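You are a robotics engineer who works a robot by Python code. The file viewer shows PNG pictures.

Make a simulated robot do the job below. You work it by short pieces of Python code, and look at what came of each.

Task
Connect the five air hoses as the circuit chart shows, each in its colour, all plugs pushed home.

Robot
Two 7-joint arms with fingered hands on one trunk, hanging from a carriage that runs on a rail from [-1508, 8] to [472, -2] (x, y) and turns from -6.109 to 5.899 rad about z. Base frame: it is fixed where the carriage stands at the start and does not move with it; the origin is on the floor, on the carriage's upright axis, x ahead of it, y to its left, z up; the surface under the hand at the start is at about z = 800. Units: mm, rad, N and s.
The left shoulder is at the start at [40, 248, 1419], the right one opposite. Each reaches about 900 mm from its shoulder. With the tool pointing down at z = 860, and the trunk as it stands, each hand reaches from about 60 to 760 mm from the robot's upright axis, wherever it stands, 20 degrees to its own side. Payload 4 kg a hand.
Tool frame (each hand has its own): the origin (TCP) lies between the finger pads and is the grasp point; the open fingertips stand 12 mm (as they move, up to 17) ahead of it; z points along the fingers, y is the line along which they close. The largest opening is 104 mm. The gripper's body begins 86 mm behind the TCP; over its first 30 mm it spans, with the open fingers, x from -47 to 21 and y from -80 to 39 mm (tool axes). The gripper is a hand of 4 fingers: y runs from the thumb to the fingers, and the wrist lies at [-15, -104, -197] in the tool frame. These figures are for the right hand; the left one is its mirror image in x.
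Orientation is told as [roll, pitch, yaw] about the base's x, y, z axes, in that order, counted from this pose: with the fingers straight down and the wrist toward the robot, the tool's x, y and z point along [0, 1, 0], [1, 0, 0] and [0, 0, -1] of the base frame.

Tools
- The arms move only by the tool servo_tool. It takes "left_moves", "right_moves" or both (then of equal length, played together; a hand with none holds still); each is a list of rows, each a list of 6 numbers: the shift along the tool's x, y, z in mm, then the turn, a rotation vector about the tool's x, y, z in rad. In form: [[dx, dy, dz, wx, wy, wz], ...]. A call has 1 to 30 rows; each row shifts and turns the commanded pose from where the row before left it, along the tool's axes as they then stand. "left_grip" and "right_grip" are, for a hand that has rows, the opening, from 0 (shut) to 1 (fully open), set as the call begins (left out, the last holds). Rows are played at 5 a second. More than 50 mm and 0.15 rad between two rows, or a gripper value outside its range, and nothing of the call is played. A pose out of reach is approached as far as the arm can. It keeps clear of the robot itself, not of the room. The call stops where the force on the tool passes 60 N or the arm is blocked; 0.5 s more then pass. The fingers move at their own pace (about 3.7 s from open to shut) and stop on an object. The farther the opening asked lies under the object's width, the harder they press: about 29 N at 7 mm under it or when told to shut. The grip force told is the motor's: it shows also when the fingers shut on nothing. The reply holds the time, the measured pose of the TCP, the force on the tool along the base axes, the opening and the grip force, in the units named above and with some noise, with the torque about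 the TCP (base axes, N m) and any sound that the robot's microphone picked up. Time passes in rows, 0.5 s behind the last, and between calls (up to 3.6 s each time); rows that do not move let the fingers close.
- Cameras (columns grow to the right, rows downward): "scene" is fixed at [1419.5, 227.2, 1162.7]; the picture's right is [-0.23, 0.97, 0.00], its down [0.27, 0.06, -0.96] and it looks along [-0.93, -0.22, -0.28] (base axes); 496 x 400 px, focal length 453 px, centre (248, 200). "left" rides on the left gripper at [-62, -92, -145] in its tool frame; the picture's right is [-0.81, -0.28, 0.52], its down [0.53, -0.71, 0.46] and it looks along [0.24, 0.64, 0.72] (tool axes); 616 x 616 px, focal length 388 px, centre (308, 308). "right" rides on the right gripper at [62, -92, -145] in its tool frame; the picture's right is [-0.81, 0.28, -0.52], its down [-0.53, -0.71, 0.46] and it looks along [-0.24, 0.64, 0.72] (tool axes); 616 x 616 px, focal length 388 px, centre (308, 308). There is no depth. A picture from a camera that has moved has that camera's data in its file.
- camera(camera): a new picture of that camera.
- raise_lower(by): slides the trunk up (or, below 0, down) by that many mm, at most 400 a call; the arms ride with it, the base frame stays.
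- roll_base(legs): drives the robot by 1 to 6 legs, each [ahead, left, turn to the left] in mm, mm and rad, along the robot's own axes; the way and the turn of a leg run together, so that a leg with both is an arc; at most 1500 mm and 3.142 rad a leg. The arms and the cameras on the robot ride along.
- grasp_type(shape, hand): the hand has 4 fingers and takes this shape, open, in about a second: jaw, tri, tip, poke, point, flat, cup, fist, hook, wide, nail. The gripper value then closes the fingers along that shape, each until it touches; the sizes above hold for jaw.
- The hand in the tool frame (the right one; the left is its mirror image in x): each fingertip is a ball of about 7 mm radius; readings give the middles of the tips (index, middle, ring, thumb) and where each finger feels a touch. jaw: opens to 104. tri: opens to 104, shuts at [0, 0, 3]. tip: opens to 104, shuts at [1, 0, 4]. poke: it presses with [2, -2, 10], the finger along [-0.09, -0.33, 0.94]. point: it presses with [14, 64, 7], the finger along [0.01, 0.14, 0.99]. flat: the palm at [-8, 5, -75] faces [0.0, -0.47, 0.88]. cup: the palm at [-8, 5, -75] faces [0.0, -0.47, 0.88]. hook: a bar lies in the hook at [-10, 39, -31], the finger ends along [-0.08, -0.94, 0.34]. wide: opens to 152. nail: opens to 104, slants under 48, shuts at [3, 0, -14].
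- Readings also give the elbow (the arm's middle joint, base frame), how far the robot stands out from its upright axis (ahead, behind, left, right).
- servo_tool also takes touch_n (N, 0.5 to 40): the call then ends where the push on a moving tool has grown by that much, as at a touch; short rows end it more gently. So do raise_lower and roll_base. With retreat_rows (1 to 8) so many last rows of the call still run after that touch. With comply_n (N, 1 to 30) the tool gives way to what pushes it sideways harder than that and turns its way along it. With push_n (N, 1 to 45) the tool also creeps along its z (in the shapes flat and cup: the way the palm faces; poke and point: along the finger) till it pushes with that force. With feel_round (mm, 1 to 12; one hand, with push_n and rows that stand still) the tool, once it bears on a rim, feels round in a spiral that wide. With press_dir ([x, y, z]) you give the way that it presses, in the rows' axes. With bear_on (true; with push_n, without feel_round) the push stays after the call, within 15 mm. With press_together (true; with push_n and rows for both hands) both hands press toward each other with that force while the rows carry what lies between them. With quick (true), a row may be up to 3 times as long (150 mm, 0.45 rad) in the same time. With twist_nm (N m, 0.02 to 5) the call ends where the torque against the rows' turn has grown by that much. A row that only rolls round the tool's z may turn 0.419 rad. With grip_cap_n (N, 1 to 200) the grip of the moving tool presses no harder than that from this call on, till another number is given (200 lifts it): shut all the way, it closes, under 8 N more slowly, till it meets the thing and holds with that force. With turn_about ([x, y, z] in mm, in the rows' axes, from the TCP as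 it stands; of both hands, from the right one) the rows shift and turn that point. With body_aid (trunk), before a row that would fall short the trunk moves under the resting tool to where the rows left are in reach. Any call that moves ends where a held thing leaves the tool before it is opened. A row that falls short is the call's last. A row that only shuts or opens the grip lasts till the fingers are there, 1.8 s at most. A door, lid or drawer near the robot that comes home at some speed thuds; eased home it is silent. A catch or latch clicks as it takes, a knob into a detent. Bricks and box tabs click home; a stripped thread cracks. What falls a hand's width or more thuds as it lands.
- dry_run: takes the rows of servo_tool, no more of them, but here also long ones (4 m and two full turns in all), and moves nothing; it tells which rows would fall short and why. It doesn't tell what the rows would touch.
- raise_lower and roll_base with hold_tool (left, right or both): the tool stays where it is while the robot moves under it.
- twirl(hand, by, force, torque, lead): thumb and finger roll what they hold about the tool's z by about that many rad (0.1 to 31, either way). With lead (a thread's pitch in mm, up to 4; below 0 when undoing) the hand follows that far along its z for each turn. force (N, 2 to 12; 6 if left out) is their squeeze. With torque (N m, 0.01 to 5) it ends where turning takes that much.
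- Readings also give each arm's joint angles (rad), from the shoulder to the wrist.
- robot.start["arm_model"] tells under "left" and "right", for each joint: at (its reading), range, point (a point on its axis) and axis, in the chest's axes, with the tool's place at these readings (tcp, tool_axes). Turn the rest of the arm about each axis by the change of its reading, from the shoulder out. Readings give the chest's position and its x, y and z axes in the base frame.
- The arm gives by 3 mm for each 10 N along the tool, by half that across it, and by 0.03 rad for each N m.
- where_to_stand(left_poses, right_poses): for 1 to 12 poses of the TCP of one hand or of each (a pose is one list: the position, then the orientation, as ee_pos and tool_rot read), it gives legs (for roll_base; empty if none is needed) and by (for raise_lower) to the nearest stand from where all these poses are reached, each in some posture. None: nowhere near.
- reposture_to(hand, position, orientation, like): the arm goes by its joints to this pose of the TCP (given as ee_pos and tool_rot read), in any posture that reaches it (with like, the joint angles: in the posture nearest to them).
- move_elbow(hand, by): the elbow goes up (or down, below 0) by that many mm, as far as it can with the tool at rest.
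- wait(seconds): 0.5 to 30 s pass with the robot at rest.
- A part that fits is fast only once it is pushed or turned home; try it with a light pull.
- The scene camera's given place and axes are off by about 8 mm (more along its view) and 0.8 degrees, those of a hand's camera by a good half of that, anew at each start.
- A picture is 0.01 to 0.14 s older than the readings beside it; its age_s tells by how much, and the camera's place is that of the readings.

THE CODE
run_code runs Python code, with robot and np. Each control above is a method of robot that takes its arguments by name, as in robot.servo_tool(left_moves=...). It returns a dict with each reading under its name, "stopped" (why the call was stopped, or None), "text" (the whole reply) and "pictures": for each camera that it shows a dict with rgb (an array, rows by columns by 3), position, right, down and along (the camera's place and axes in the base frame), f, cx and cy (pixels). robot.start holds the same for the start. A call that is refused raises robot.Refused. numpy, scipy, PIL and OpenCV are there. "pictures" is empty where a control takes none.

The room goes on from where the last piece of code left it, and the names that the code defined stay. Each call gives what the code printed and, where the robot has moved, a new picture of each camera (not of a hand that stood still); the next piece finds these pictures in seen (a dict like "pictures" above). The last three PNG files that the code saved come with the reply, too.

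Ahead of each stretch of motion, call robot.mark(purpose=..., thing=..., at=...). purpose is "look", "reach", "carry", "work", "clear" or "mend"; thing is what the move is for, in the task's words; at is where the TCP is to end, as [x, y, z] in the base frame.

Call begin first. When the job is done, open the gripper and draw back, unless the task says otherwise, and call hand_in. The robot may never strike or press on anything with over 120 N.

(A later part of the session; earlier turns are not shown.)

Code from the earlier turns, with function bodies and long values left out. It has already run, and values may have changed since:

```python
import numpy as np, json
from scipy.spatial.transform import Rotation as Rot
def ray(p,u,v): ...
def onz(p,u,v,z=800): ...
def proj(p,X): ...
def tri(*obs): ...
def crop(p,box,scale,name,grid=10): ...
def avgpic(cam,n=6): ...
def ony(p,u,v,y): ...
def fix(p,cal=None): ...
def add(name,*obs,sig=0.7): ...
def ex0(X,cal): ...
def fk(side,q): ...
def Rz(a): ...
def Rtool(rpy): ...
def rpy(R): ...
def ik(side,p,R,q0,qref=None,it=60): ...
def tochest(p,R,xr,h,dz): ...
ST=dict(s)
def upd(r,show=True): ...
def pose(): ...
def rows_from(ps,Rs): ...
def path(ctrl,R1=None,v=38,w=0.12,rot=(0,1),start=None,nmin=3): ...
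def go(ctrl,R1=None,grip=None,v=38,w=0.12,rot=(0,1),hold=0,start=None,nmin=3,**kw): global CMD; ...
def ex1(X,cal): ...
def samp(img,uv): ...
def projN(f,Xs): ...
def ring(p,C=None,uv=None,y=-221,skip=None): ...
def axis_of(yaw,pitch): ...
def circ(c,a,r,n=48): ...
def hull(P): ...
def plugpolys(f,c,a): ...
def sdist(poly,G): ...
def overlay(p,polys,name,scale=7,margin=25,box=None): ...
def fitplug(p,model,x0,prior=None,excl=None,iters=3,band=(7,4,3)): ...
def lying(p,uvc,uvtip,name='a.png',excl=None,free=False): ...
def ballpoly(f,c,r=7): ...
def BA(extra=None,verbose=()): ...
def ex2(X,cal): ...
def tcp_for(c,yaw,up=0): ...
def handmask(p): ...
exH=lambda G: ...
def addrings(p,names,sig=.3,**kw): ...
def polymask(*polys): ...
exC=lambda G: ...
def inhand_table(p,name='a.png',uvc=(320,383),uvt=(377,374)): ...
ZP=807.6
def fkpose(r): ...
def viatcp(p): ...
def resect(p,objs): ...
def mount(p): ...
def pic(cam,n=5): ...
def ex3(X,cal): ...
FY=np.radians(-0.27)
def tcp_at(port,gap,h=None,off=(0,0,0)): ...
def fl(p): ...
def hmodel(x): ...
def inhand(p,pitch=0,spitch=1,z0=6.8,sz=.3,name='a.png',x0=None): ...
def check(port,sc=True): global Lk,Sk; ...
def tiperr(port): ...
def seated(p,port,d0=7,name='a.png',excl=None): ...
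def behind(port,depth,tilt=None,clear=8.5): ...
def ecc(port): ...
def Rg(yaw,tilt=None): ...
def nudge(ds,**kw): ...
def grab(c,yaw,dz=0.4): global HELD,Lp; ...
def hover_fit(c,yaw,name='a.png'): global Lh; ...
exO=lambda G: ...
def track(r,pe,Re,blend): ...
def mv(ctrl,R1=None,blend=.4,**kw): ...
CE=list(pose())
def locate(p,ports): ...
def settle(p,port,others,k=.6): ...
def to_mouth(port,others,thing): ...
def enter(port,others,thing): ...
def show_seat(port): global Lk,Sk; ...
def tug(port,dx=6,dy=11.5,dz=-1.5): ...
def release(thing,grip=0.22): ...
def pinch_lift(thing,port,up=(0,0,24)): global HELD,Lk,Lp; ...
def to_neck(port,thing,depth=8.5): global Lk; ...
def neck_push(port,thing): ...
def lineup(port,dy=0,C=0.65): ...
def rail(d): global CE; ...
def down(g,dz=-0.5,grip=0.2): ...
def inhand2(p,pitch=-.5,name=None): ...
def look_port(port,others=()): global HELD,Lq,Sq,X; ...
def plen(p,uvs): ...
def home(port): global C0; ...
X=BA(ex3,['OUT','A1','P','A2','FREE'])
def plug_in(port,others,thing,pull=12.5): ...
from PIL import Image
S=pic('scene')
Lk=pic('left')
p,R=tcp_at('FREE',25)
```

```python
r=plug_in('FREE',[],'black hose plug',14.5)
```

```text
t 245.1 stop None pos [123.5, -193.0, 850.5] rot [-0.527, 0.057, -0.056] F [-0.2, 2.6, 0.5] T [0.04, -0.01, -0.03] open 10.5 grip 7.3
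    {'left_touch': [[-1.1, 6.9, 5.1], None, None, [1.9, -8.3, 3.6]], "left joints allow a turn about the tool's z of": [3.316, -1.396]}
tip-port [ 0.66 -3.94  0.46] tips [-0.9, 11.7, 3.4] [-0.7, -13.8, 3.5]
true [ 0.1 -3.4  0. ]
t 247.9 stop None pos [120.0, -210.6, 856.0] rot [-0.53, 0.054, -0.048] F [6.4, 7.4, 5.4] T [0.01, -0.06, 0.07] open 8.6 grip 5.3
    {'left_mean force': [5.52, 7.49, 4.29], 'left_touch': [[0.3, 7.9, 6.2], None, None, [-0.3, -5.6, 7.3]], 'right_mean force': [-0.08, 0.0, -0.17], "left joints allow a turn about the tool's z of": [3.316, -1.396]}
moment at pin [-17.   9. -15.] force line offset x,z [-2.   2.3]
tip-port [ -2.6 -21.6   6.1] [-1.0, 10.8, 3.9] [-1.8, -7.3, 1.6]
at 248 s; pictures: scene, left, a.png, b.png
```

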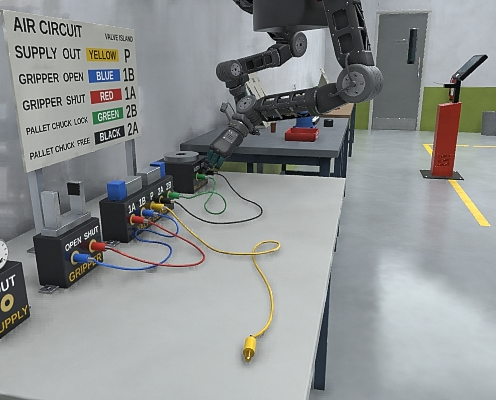

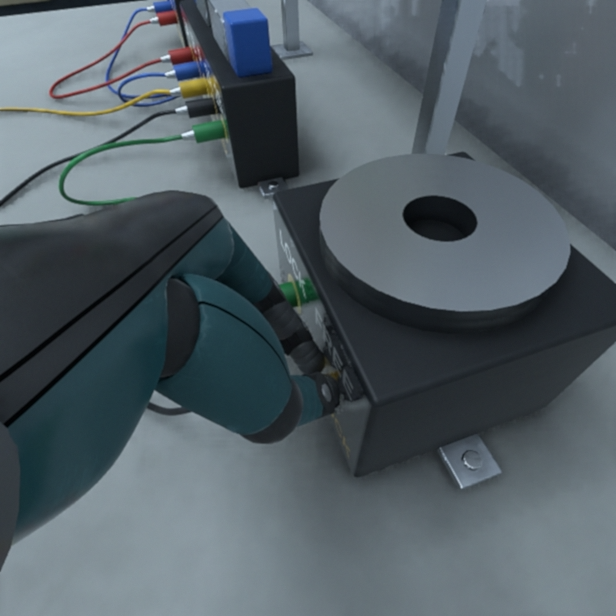

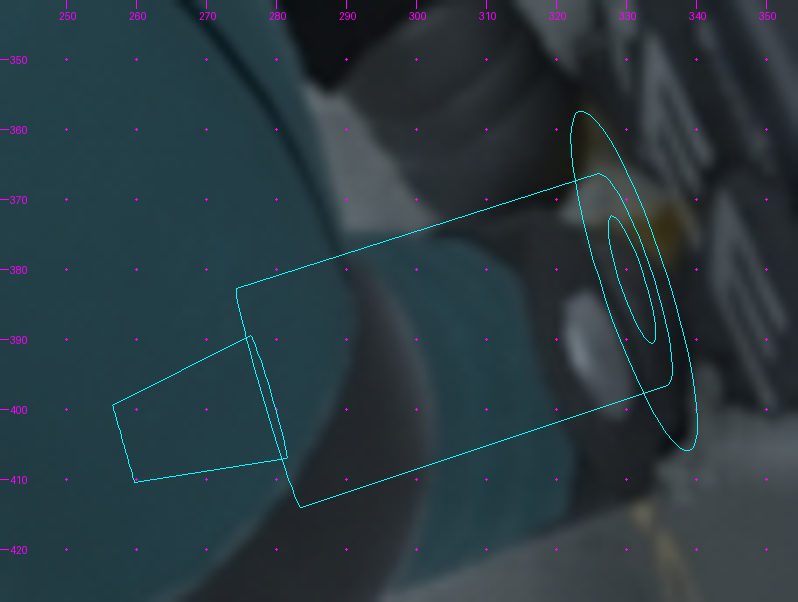

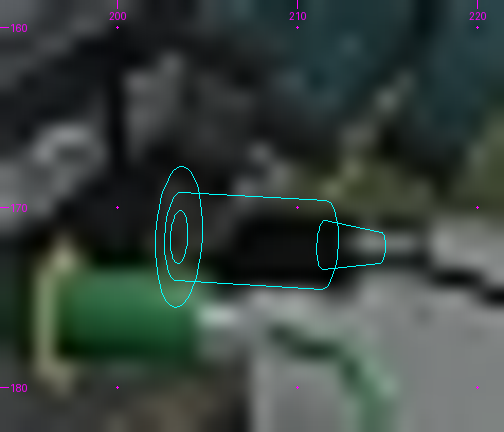

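```python
print(CE[0],pose()[0])
S=pic('scene',12)
im=Image.fromarray(np.clip(S['rgb']*1.5,0,255).astype(np.uint8)).crop((190,150,240,190)).resize((1000,800),Image.LANCZOS);im.save('s.png')
```

```text
[ 115.133 -214.753  853.012] [ 120.  -210.6  856. ]
at 248 s; pictures: s.png
```

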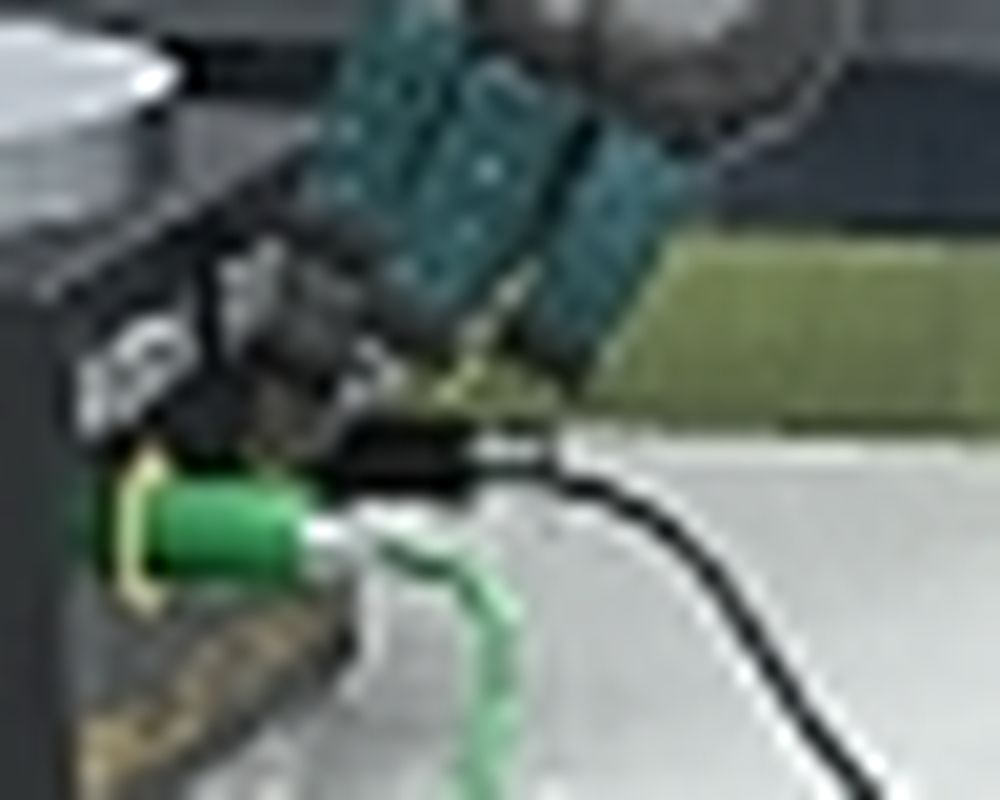

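```python
p,R=behind('FREE',8.5,clear=9);p=p+[0,0,.5];print(p)
robot.mark(purpose='reach',thing='black hose plug',at=fl(p))
nudge([[3,1.8,0],[3,1.8,0]],left_grip=0.2)
mv([p],R,v=10,nmin=2)
Lk=pic('left');seated(Lk,'FREE',8.5,'a.png');Sk=pic('scene');seated(Sk,'FREE',8.5,'b.png')
```

```text
[ 121.795 -177.926  847.514]
t 248.9 stop None pos [121.0, -211.3, 852.6] rot [-0.534, 0.06, -0.052] F [0.7, -0.3, 0.1] T [0.0, -0.01, -0.02] open 22.9 grip 0.0
    {"left joints allow a turn about the tool's z of": [3.316, -1.396]}
t 250.6 stop None pos [120.4, -178.6, 847.6] rot [-0.53, 0.061, -0.008] F [0.0, 0.2, 0.8] T [-0.01, 0.02, 0.02] open 22.8 grip 0.1
    {"left joints allow a turn about the tool's z of": [3.316, -1.396]}
    off [-1.4 -0.7  0.1] [-0.37 -0.   -0.17] rows 6 elbow [145.7, 250.9, 1121.3] q [-0.309, 0.41, -0.967, 1.862, 2.325, 1.222, -0.801]
at 251 s; pictures: scene, left, a.png, b.png
```

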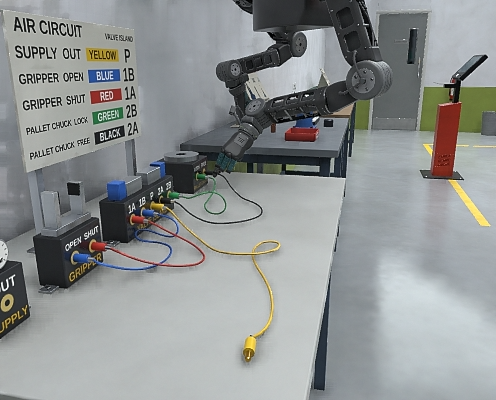

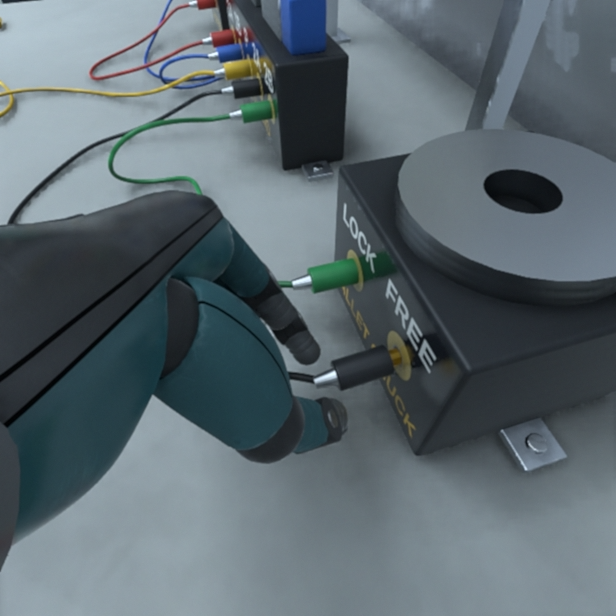

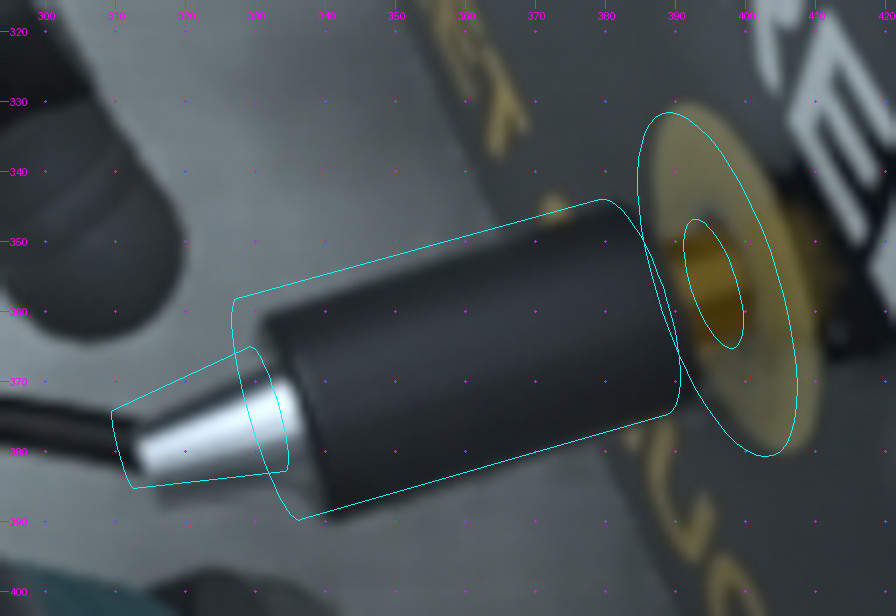

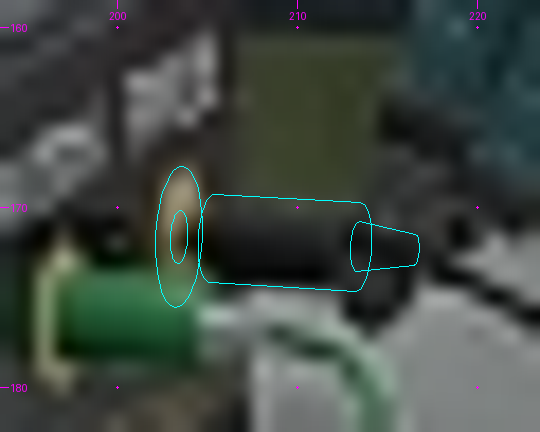

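```python
r=upd(robot.servo_tool(left_moves=[[0]*6],left_grip=0.0,grip_cap_n=14));print(r['left_fingertips'])
Lk=pic('left');seated(Lk,'FREE',8.5,'c.png')
assert r['left_opening']>3
r=neck_push('FREE','black hose plug');print(r.get('heard'))
```

```text
t 252.3 stop None pos [120.7, -178.1, 847.9] rot [-0.53, 0.064, -0.008] F [1.2, 0.6, 1.5] T [-0.03, -0.01, 0.01] open 0.2 grip 14.1
    {'left_mean force': [0.58, 0.5, 0.44], 'left_touch': [[-2.2, 3.4, 5.7], None, None, [0.0, -4.0, 4.0]], 'right_mean force': [0.07, -0.2, 0.09], "left joints allow a turn about the tool's z of": [3.316, -1.396]}
[[-1.3, 7.3, 4.4], [9.3, -4.0, -52.0], [25.3, -7.1, -59.7], [0.1, -9.3, 3.2]]
Traceback (most recent call last):
  File "code105", line 3, in <module>
    assert r['left_opening']>3
           ^^^^^^^^^^^^^^^^^^^
AssertionError
at 252 s; pictures: scene, left, c.png
```

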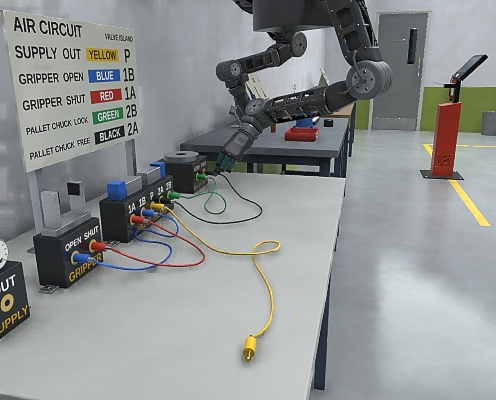

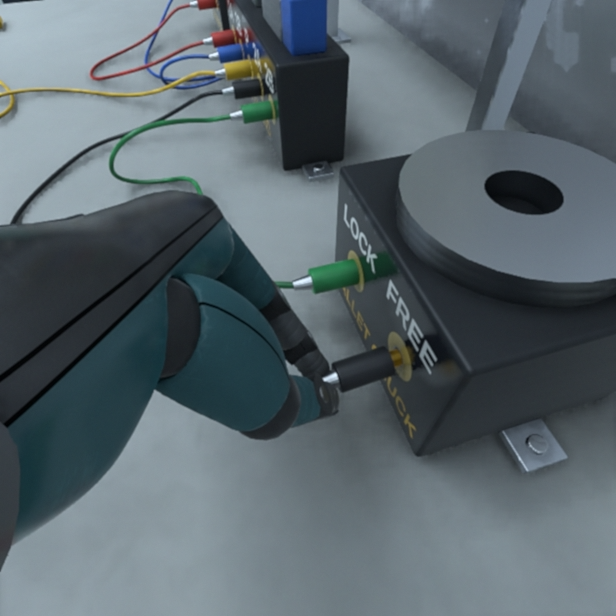

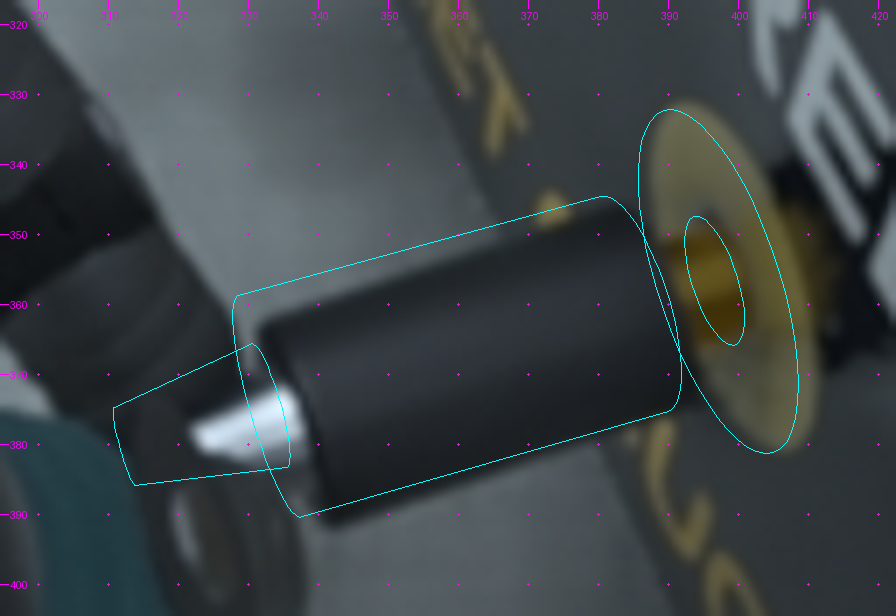

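```python
r=neck_push('FREE','black hose plug');print(r.get('heard'))
```

```text
t 254.5 stop None pos [121.1, -181.2, 847.5] rot [-0.508, 0.058, 0.003] F [5.0, 23.5, 2.5] T [0.14, -0.02, 0.17] open 0.2 grip 14.5
    {'left_mean force': [4.71, 22.48, 1.67], 'left_touch': [[-2.6, 4.5, 6.2], None, None, [2.7, -3.4, 4.2]], 'right_mean force': [0.09, -0.02, 0.16], "left joints allow a turn about the tool's z of": [3.316, -1.396]}
moment at pin [143.  -6. -34.] force line offset x,z [-1.5 -6.4]
tip-port [ 0.1  7.9 -3.1] [-1.1, 8.3, 4.6] [2.6, -8.4, 3.3]
None
at 255 s; pictures: scene, right, left, a.png, b.png
```

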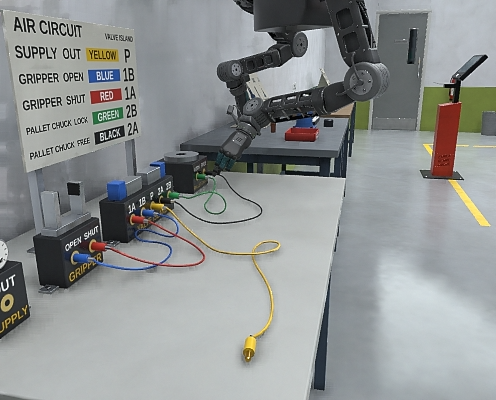

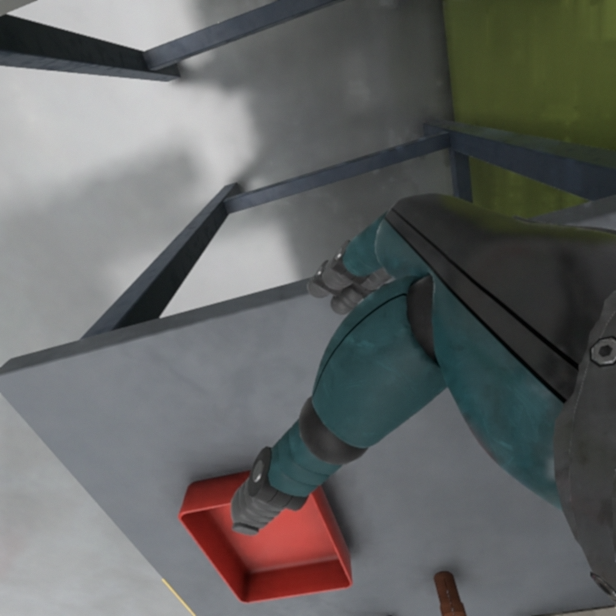

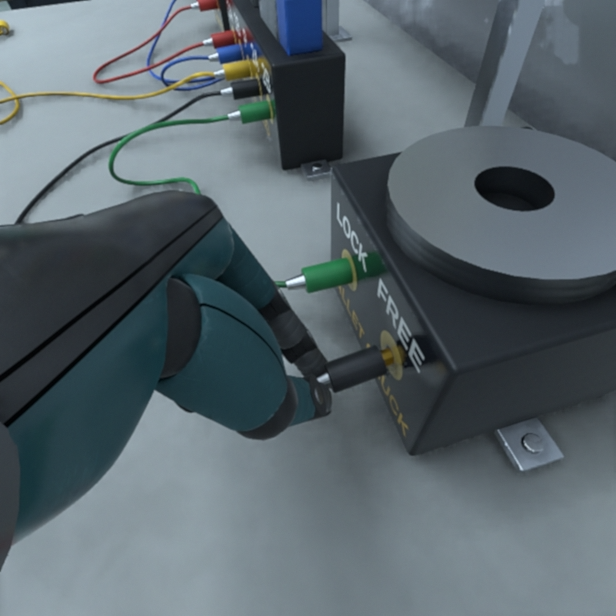

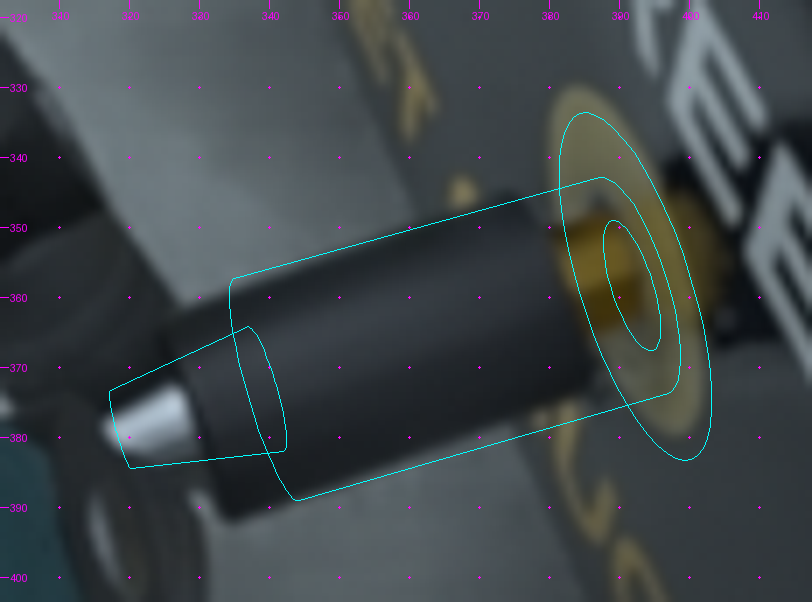

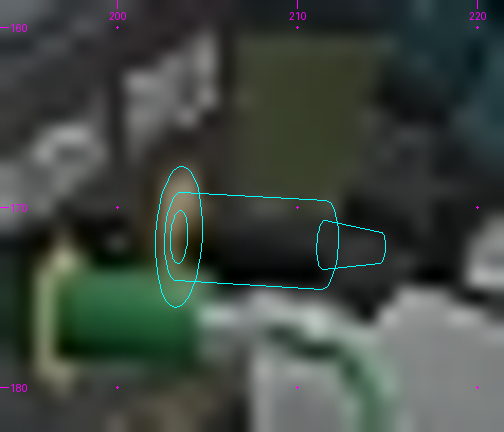

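```python
r=lineup('FREE',0,0.75);print(r.get('heard'))
```

```text
lineup [0.6 0.  2.5]
t 255.6 stop None pos [120.9, -183.1, 848.3] rot [-0.509, 0.058, 0.002] F [5.4, 20.2, 0.7] T [0.15, -0.01, 0.14] open 0.2 grip 14.0
    {'left_mean force': [4.83, 19.07, 1.24], 'left_touch': [[-1.4, 4.7, 6.2], None, None, [3.5, -3.3, 3.6]], 'right_mean force': [0.34, 0.28, -0.08], "left joints allow a turn about the tool's z of": [3.316, -1.396]}
moment at pin [128.   9. -64.] force line offset x,z [-3.3 -6.7]
tip-port [-0.2  6.  -2.3] [-1.1, 8.3, 4.6] [2.6, -8.4, 3.3]
None
at 256 s; pictures: scene, a.png, b.png
```

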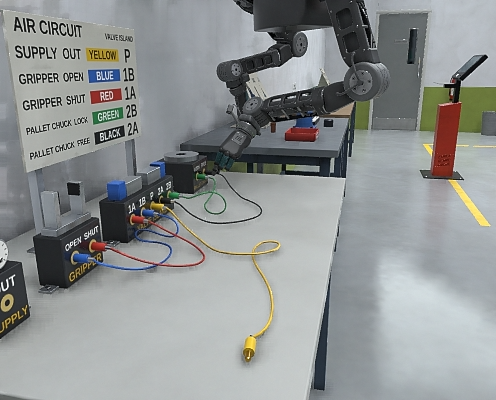

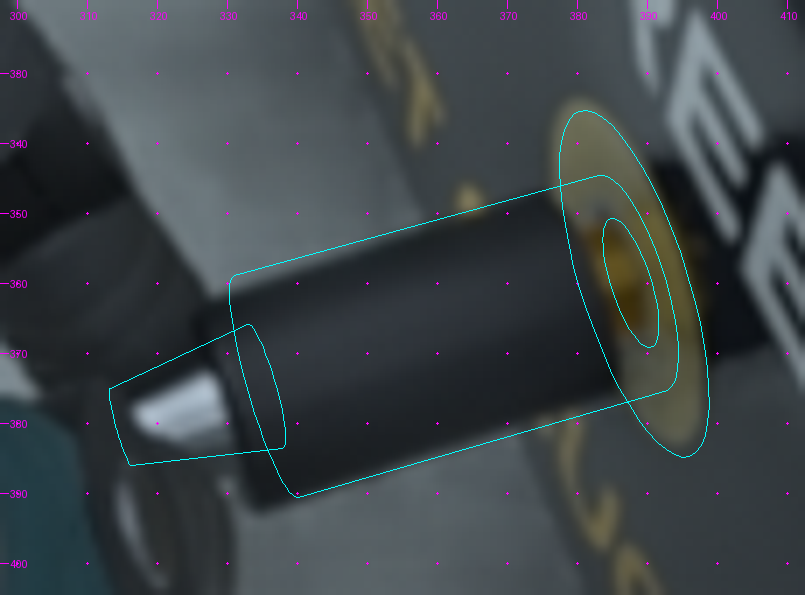

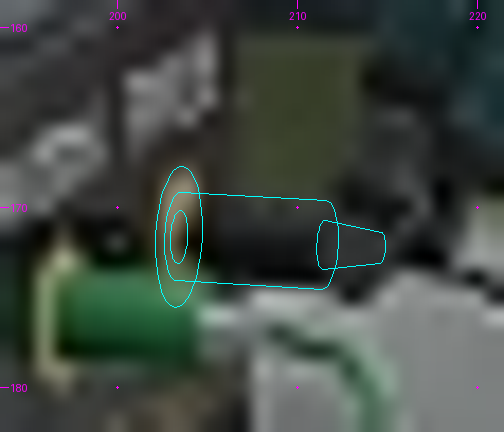

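```python
r=lineup('FREE',-2.5,0.9);print(r.get('heard'))
```

```text
lineup [ 1.4 -2.5  2.8]
t 256.7 stop None pos [121.3, -186.0, 852.0] rot [-0.509, 0.058, 0.002] F [5.3, 17.5, -1.4] T [0.07, -0.04, 0.14] open 0.2 grip 13.8
    {'left_mean force': [4.49, 17.12, -1.38], 'left_touch': [[-2.0, 5.0, 7.2], None, None, [3.3, -3.0, 3.5]], 'right_mean force': [0.49, -0.22, -0.12], "left joints allow a turn about the tool's z of": [3.316, -1.396], 'heard': 'snap'}
moment at pin [-112.   -6.  -29.] force line offset x,z [-1.7  6.6]
tip-port [0.2 3.1 1.4] [-1.1, 8.3, 4.6] [2.6, -8.4, 3.3]
snap
at 257 s; pictures: scene, left, a.png, b.png
```

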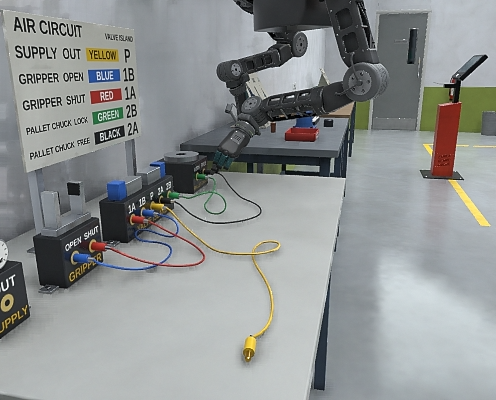

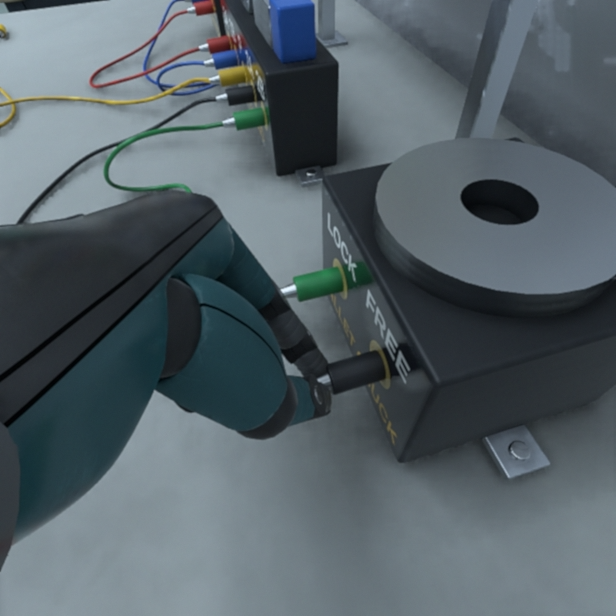

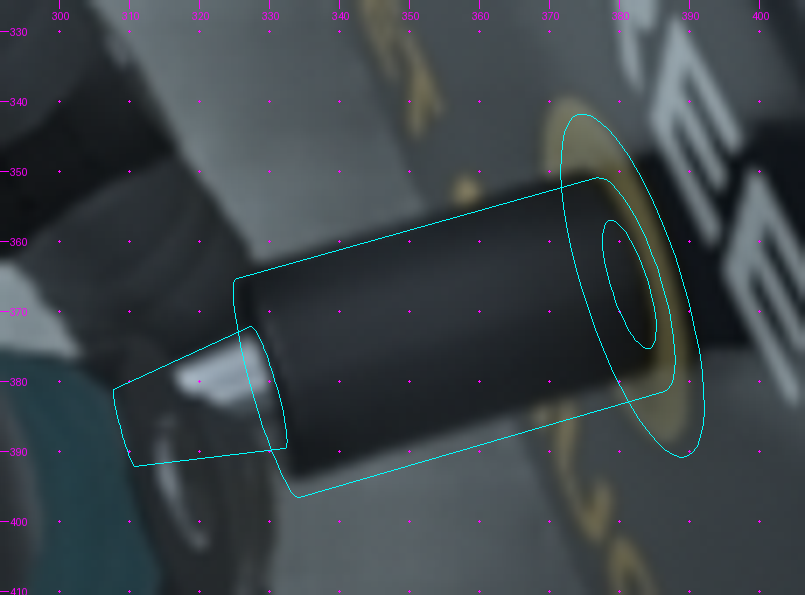

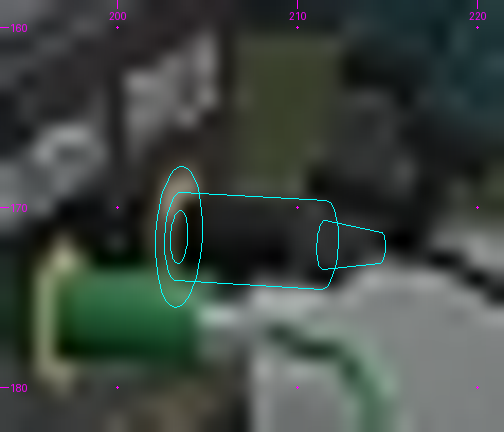

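```python
d=pose()[0]-CE[0];print(d)
r=tug('FREE',4,d[1]+6,-5);print(r.get('heard'))
```

```text
[ 3.685 13.895 -2.915]
t 258.0 stop None pos [121.8, -184.3, 850.6] rot [-0.536, 0.062, -0.007] F [0.5, -6.4, -1.2] T [-0.03, -0.05, 0.06] open 0.2 grip 14.1
    {'left_mean force': [1.18, -6.11, -0.21], 'left_touch': [[-1.2, 3.6, 6.0], None, None, [2.1, -3.3, 4.9]], 'right_mean force': [-0.14, -0.48, -0.11], "left joints allow a turn about the tool's z of": [3.316, -1.396]}
tip-port [0.5 4.7 0.8] [-0.8, 6.4, 5.4] [1.1, -7.3, 3.7]
None
at 258 s; pictures: scene, right, left, a.png, b.png
```

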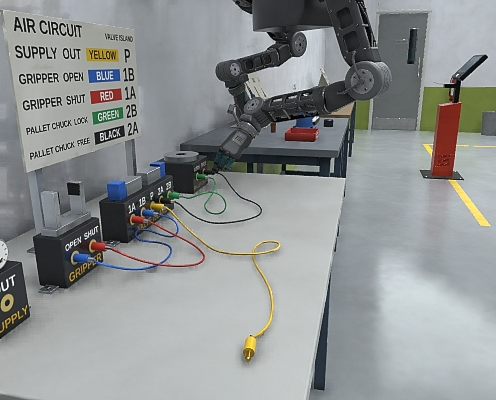

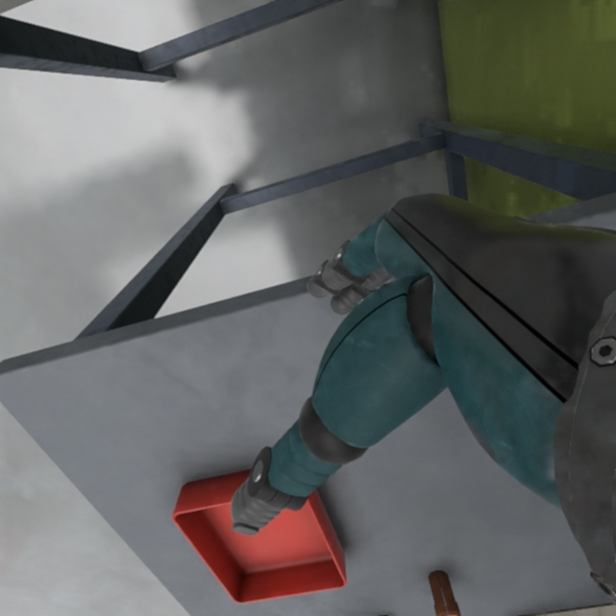

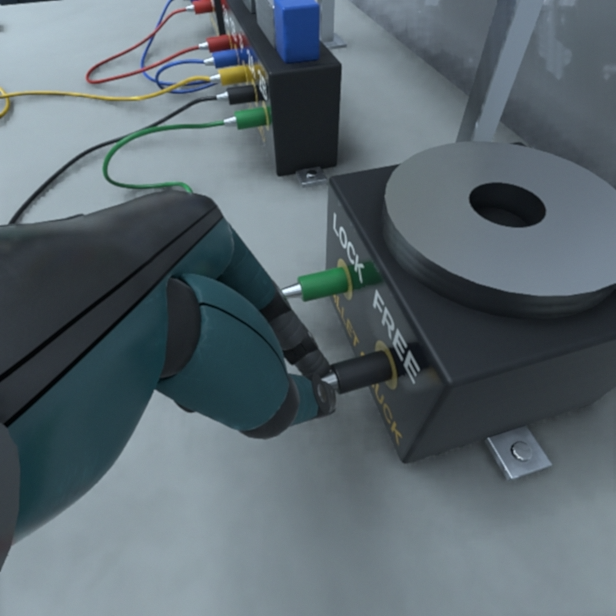

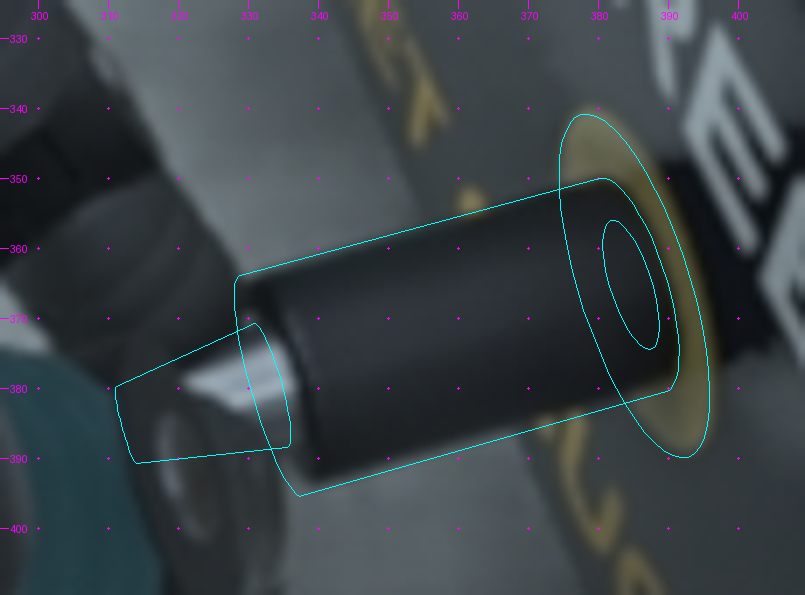

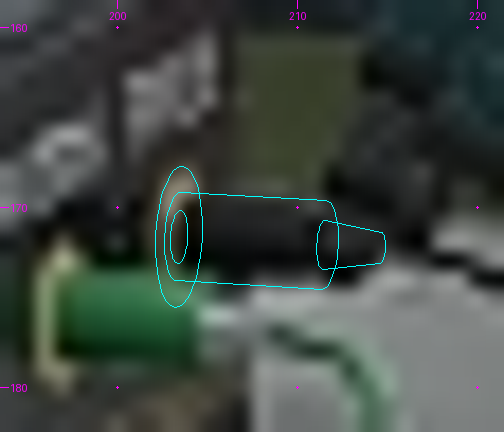

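```python
Rr=pic('right');print('right cam',Rr['position'],ST['right_ee_pos'],ST['right_elbow'])
tp,tR=Rr['tool'];print('wrist',tp+tR@np.array([-15,-104,-197]))
S=pic('scene',8);f=fix(S)
gY=(np.array([X['Y2c'][0],X['Y2c'][1],ZP]),np.radians(98));print(gY)
overlay(S,plugpolys(f,gY[0],axis_of(gY[1],0)),'a.png',14,margin=12)
def rows_for(poses):
    p0,R0_=pose();rows=[]
    for p1,R1_ in poses:
        rows.append(list(map(float,np.r_[R0_.T@(p1-p0),Rot.from_matrix(R0_.T@R1_).as_rotvec()])));p0,R0_=p1,R1_
    return rows
for d in (500,540,570):
    sh=np.array([d,0,0]);pY,RY=tcp_for(*gY,0);pO,RO=tcp_at('OUT',25)
    ps=[(CE[0]+[0,20,65],CE[1]),(pY-sh+[0,0,80],RY),(pY-sh,RY),(pY-sh+[0,0,60],RY),(pO-sh+[0,90,25],RO),(pO-sh+[-8,-50,0],RO)]
    print(d,robot.dry_run(left_moves=rows_for(ps))['text'])
```

```text
right cam [-193.938 -158.534 1101.862] [-305.9, -125.8, 961.4] [-516.0, -56.0, 1239.9]
wrist [-228.766 -237.605 1138.601]
(array([910.788, 112.853, 807.6  ]), np.float64(1.710422666954443))
500 left hand would fall short: row 6 (row 6: joint 5 at its end (1 is at the shoulder); short by 104.0 mm and 0.017 rad; another posture of the arm reaches the last pose; with body_aid the robot looks for a place from which the rows are in reach)
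left fingertips at the last pose, as now bent (base frame): [[442.0, -216.0, 844.0], [437.0, -175.0, 895.0], [436.0, -158.0, 892.0], [427.0, -213.0, 846.0]]
540 left hand would fall short: row 6 (row 6: joint 5 at its end (1 is at the shoulder); short by 72.0 mm and 0.017 rad; another posture of the arm reaches the last pose; with body_aid the robot looks for a place from which the rows are in reach)
left fingertips at the last pose, as now bent (base frame): [[402.0, -216.0, 844.0], [397.0, -175.0, 895.0], [396.0, -158.0, 892.0], [387.0, -213.0, 846.0]]
570 every row is in reach
left fingertips at the last pose, as now bent (base frame): [[372.0, -216.0, 844.0], [367.0, -176.0, 895.0], [366.0, -159.0, 893.0], [357.0, -213.0, 846.0]]
at 258 s; pictures: scene, a.png
```

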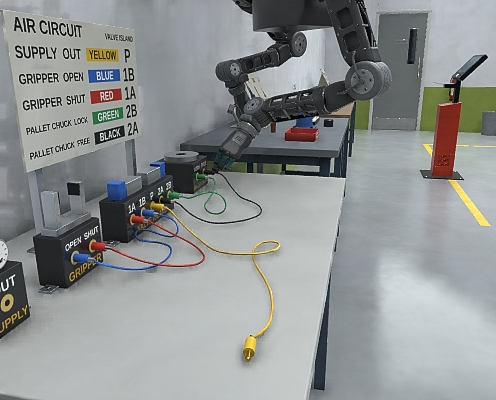

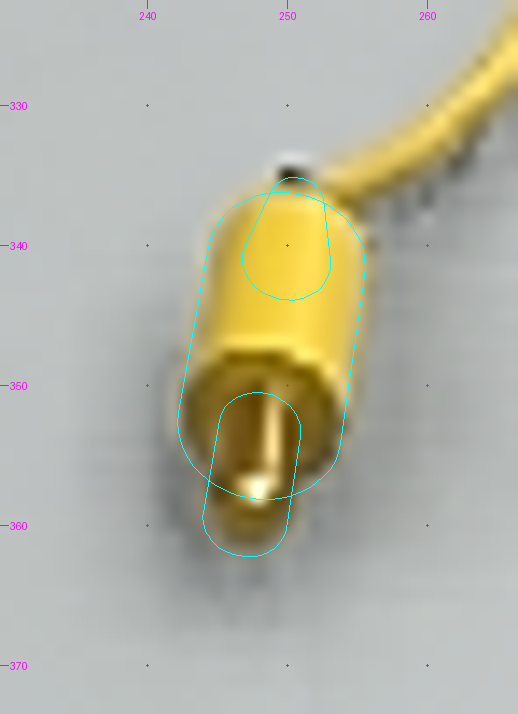

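```python
xr,yr,h=ST['robot x, y, heading'];print(xr,yr,h,ST['left_joint angles'])
print([ (j['range']) for j in robot.start['arm_model']['left']['joints']] if 'joints' in robot.start['arm_model']['left'] else robot.start['arm_model']['left'].keys())
def rel(p,R,d,dh):
    c=np.array([xr,yr,0]);return Rz(-dh)@(p-c-[d,-3,0])+c,Rz(-dh)@R
pY,RY=tcp_for(*gY,0);RO=Rg(FY);pO=X['OUT']+[1,56,5]
for d in (570,):
  for dh in (-0.6,-0.45,-0.3,-0.15,0,0.15,0.3):
    ps=[(CE[0]+[0,20,65],CE[1])]+[rel(p_,R_,d,dh) for p_,R_ in [(pY+[0,0,80],RY),(pY,RY),(pY+[0,0,60],RY),(pO+[0,90,25],RO),(pO,RO),(pO+[-8,-50,0],RO),(pO+[-8,-80,0],RO),(pO+[-8,-110,0],RO),(pO+[-8,-150,0],RO)]]
    print(d,dh,robot.dry_run(left_moves=rows_for(ps))['text'].split('\n')[0][:200])
```

```text
-106.4 1.0 -0.893 [-0.309, 0.401, -0.96, 1.869, 2.327, 1.223, -0.812]
dict_keys(['at', 'range', 'point', 'axis', 'slides', 'tcp', 'tool_axes'])
570 -0.6 left hand would fall short: row 2, 3, 5 (row 2: joint 1, 5 at its end (1 is at the shoulder); short by 87.0 mm and 0.401 rad; another posture of the arm reaches the last pose; with body_aid the robot 
570 -0.45 every row is in reach
570 -0.3 every row is in reach
570 -0.15 every row is in reach
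570 0 every row is in reach
570 0.15 left hand would fall short: row 6, 7 (row 6: joint 5 at its end (1 is at the shoulder); short by 76.0 mm and 0.0 rad; another posture of the arm reaches the last pose; with body_aid the robot looks fo
570 0.3 left hand would fall short: row 5, 6, 7 (row 5: joint 5 at its end (1 is at the shoulder); short by 18.0 mm and 0.157 rad; another posture of the arm reaches the last pose; with body_aid the robot loo
at 258 s; pictures: scene
```

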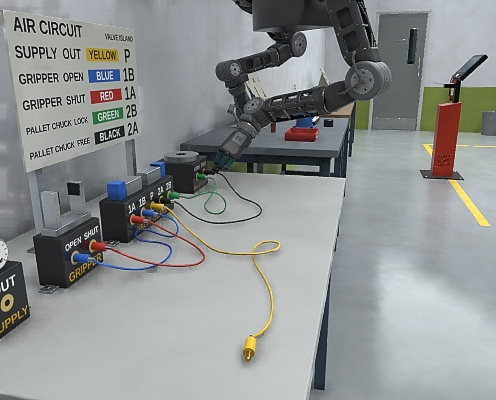

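```python
release('black hose plug',0.23)
robot.mark(purpose='reach',thing='yellow hose plug',at=fl(pY))
r=mv([CE[0]+[0,22,62],[205,70,925]],Rg(np.radians(60)),v=36,rot=(.25,1))
def railturn(d,dh):
    global CE
    h=ST['robot x, y, heading'][2]+dh/2;p0,R0_=pose()
    r=upd(robot.roll_base(legs=[[float(d*np.cos(h)),float(-d*np.sin(h)),float(dh)]]));print(r['robot x, y, heading'],r['right_ee_pos'],r['right_elbow'])
    p,R=pose();CE=[CE[0]+p-p0,R@R0_.T@CE[1]]
    if r['stopped']: CE=[p,R];raise RuntimeError(r['stopped'])
railturn(562,-0.25)
Lh=pic('left');overlay(Lh,plugpolys(fix(Lh),gY[0],axis_of(gY[1],0)),'a.png',10,margin=12)
```

```text
t 260.1 stop None pos [120.9, -184.6, 852.4] rot [-0.536, 0.062, -0.007] F [-0.7, 0.3, 0.6] T [-0.02, -0.02, 0.0] open 24.1 grip 0.1
    {'left_mean force': [0.04, -0.27, -0.33], 'right_mean force': [0.25, -0.13, -0.07], "left joints allow a turn about the tool's z of": [3.316, -1.396]}
t 263.1 stop None pos [203.2, 70.5, 923.2] rot [-0.525, 0.065, 1.05] F [-0.5, 0.7, -0.3] T [-0.01, 0.0, -0.02] open 24.0 grip 0.0
    {"left joints allow a turn about the tool's z of": [3.665, -1.047]}
    off [-1.8  0.5 -1.8] [-0.23  0.04  0.17] rows 13 elbow [97.3, 373.9, 1212.6] q [-0.866, 0.518, -0.565, 2.279, 2.354, 1.717, -0.194]
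t 266.6 stop None pos [773.0, -13.7, 923.9] rot [-0.524, 0.065, 0.787] F [-0.2, -0.5, 0.2] T [0.03, -0.01, -0.02] open 24.0 grip 0.0
[452.8, -2.3, -1.155] [228.8, -73.5, 962.3] [44.7, 47.5, 1238.7]
at 267 s; pictures: scene, right, left, a.png
```

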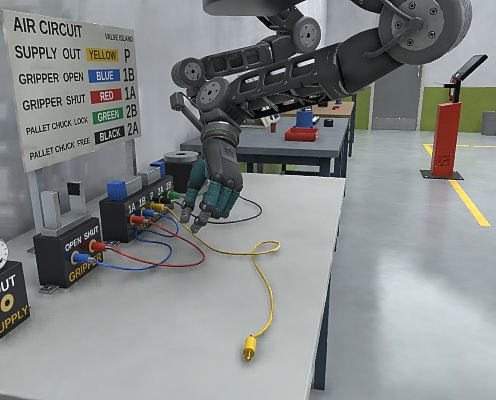

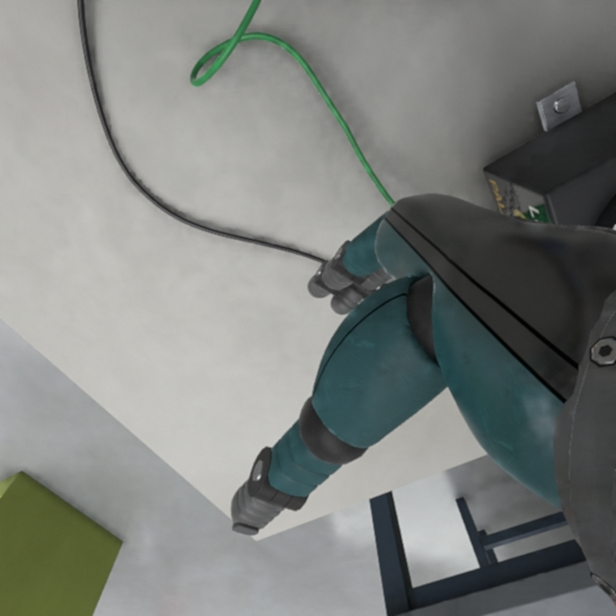

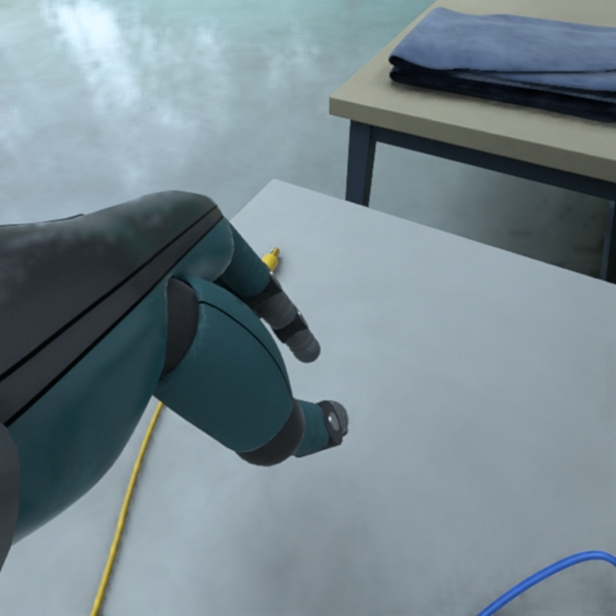

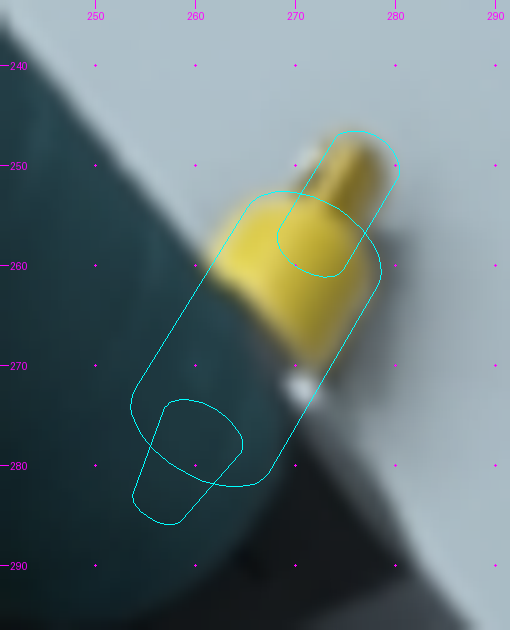

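```python
p,R=tcp_for(*gY,15)
r=mv([p+[-22,-18,42],p],R,v=30,rot=(0,.9))
g=hover_fit(*gY);print(g)
```

```text
t 269.2 stop None pos [903.6, 113.3, 822.7] rot [-0.522, 0.067, 1.712] F [-0.7, 0.6, -0.2] T [-0.02, 0.01, -0.01] open 24.0 grip 0.1
    {"left joints allow a turn about the tool's z of": [4.363, -0.524]}
    off [-1.9  0.5 -2.8] [-0.35  0.04  0.08] rows 11 elbow [666.7, 276.2, 1172.0] q [-0.796, 0.176, 0.099, 1.902, 2.775, 1.614, 0.005]
plug [909.2 112.8 807.6] yaw 97.9 rms 0.119
(array([909.243, 112.781, 807.6  ]), np.float64(1.7088081050502375))
at 269 s; pictures: scene, left, a.png
```

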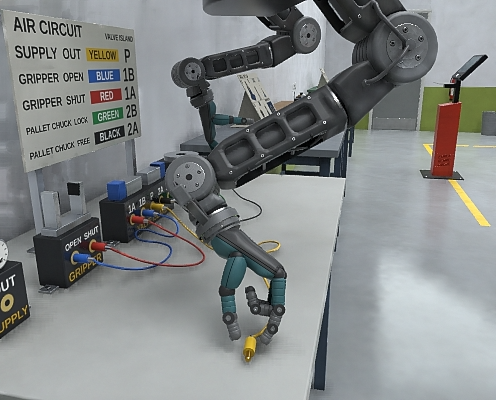

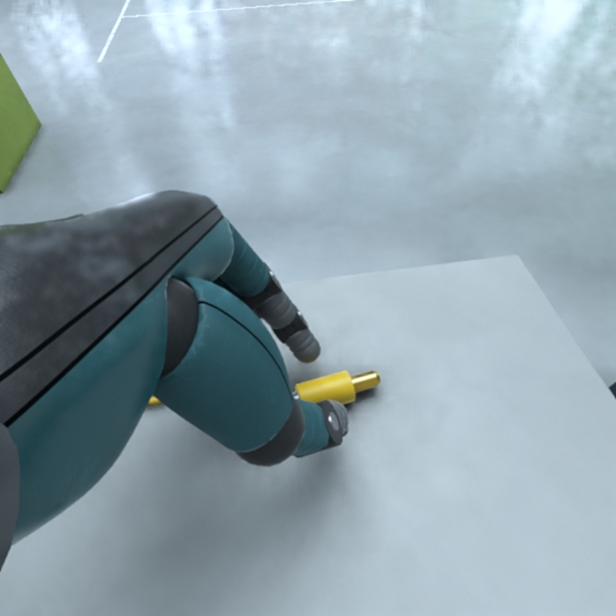

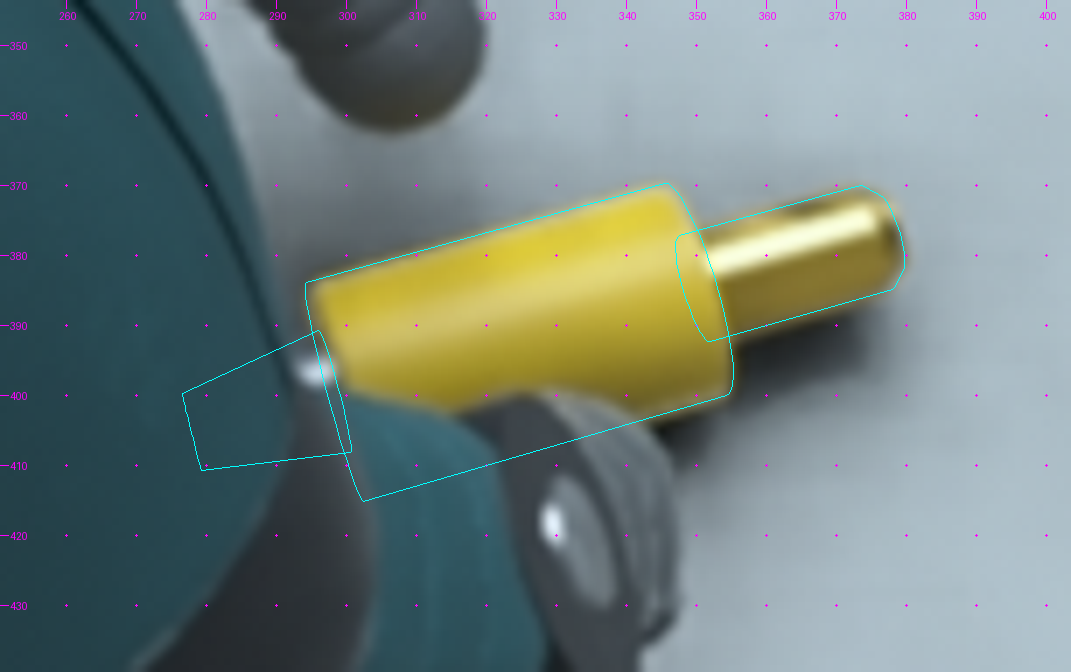

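```python
down(g)
r=upd(robot.servo_tool(left_moves=[[0]*6],left_grip=0.0,grip_cap_n=11));print('   ',r['left_fingertips'])
Lp=pic('left');HELD=inhand2(Lp,name='c.png')
assert 6<r['left_opening']<17 and r['left_touch'][0] is not None and r['left_touch'][3] is not None
robot.mark(purpose='carry',thing='yellow hose plug',at=fl(tcp_at('OUT',25)[0]))
r=mv([CE[0]+[-3,-3,26]],None,v=8);print(r['left_fingertips'])
Lk=pic('left');HELD=inhand2(Lk,name='a.png')
```

```text
t 270.7 stop None pos [904.9, 112.3, 811.6] rot [-0.525, 0.057, 1.714] F [0.1, -0.2, 6.5] T [0.11, 0.05, 0.03] open 22.0 grip 0.0
    {'left_touch': [[5.2, 15.6, 9.5], None, None, None], "left joints allow a turn about the tool's z of": [4.189, -0.524]}
    off [ 0.9 -0.4  1.6] [ 0.24 -0.05  0.3 ] rows 5 elbow [667.3, 269.5, 1166.9] q [-0.768, 0.171, 0.089, 1.854, 2.761, 1.602, 0.012]
t 272.0 stop None pos [904.1, 114.8, 812.6] rot [-0.522, 0.054, 1.711] F [-0.8, 2.1, 7.3] T [0.09, 0.02, 0.01] open 12.3 grip 10.6
    {'left_mean force': [-1.41, 1.39, 8.18], 'left_touch': [[1.3, 8.6, 7.0], None, None, [-0.3, -8.4, 2.4]], 'right_mean force': [-0.09, -0.29, 0.01], "left joints allow a turn about the tool's z of": [4.189, -0.524]}
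    [[-1.7, 10.9, 3.1], [8.0, -3.3, -53.7], [25.0, -6.1, -60.5], [0.0, -12.5, 1.8]]
in hand [-3.07 -0.19  7.77] yaw,pitch [-0.1 -0.5] tip [-26.76  -0.21  21.74] rms 0.119
t 273.5 stop None pos [900.8, 109.1, 835.5] rot [-0.522, 0.06, 1.711] F [0.1, 0.1, -0.4] T [0.03, -0.01, -0.02] open 14.2 grip 5.2
    {'left_touch': [[-0.9, 7.0, 4.2], None, None, [-0.5, -7.0, 2.3]], "left joints allow a turn about the tool's z of": [4.363, -0.524]}
    off [-0.3 -0.6 -0.7] [0.02 0.1  0.09] rows 6 elbow [666.0, 274.4, 1177.3] q [-0.805, 0.178, 0.091, 1.944, 2.772, 1.656, -0.002]
[[-0.9, 12.6, 3.8], [8.3, -2.3, -57.4], [25.3, -4.7, -63.9], [0.0, -12.5, 1.8]]
in hand [-2.96  0.51  7.9 ] yaw,pitch [-0.9 -0.5] tip [-26.65   0.1   21.87] rms 0.118
at 274 s; pictures: scene, left, c.png, a.png
```

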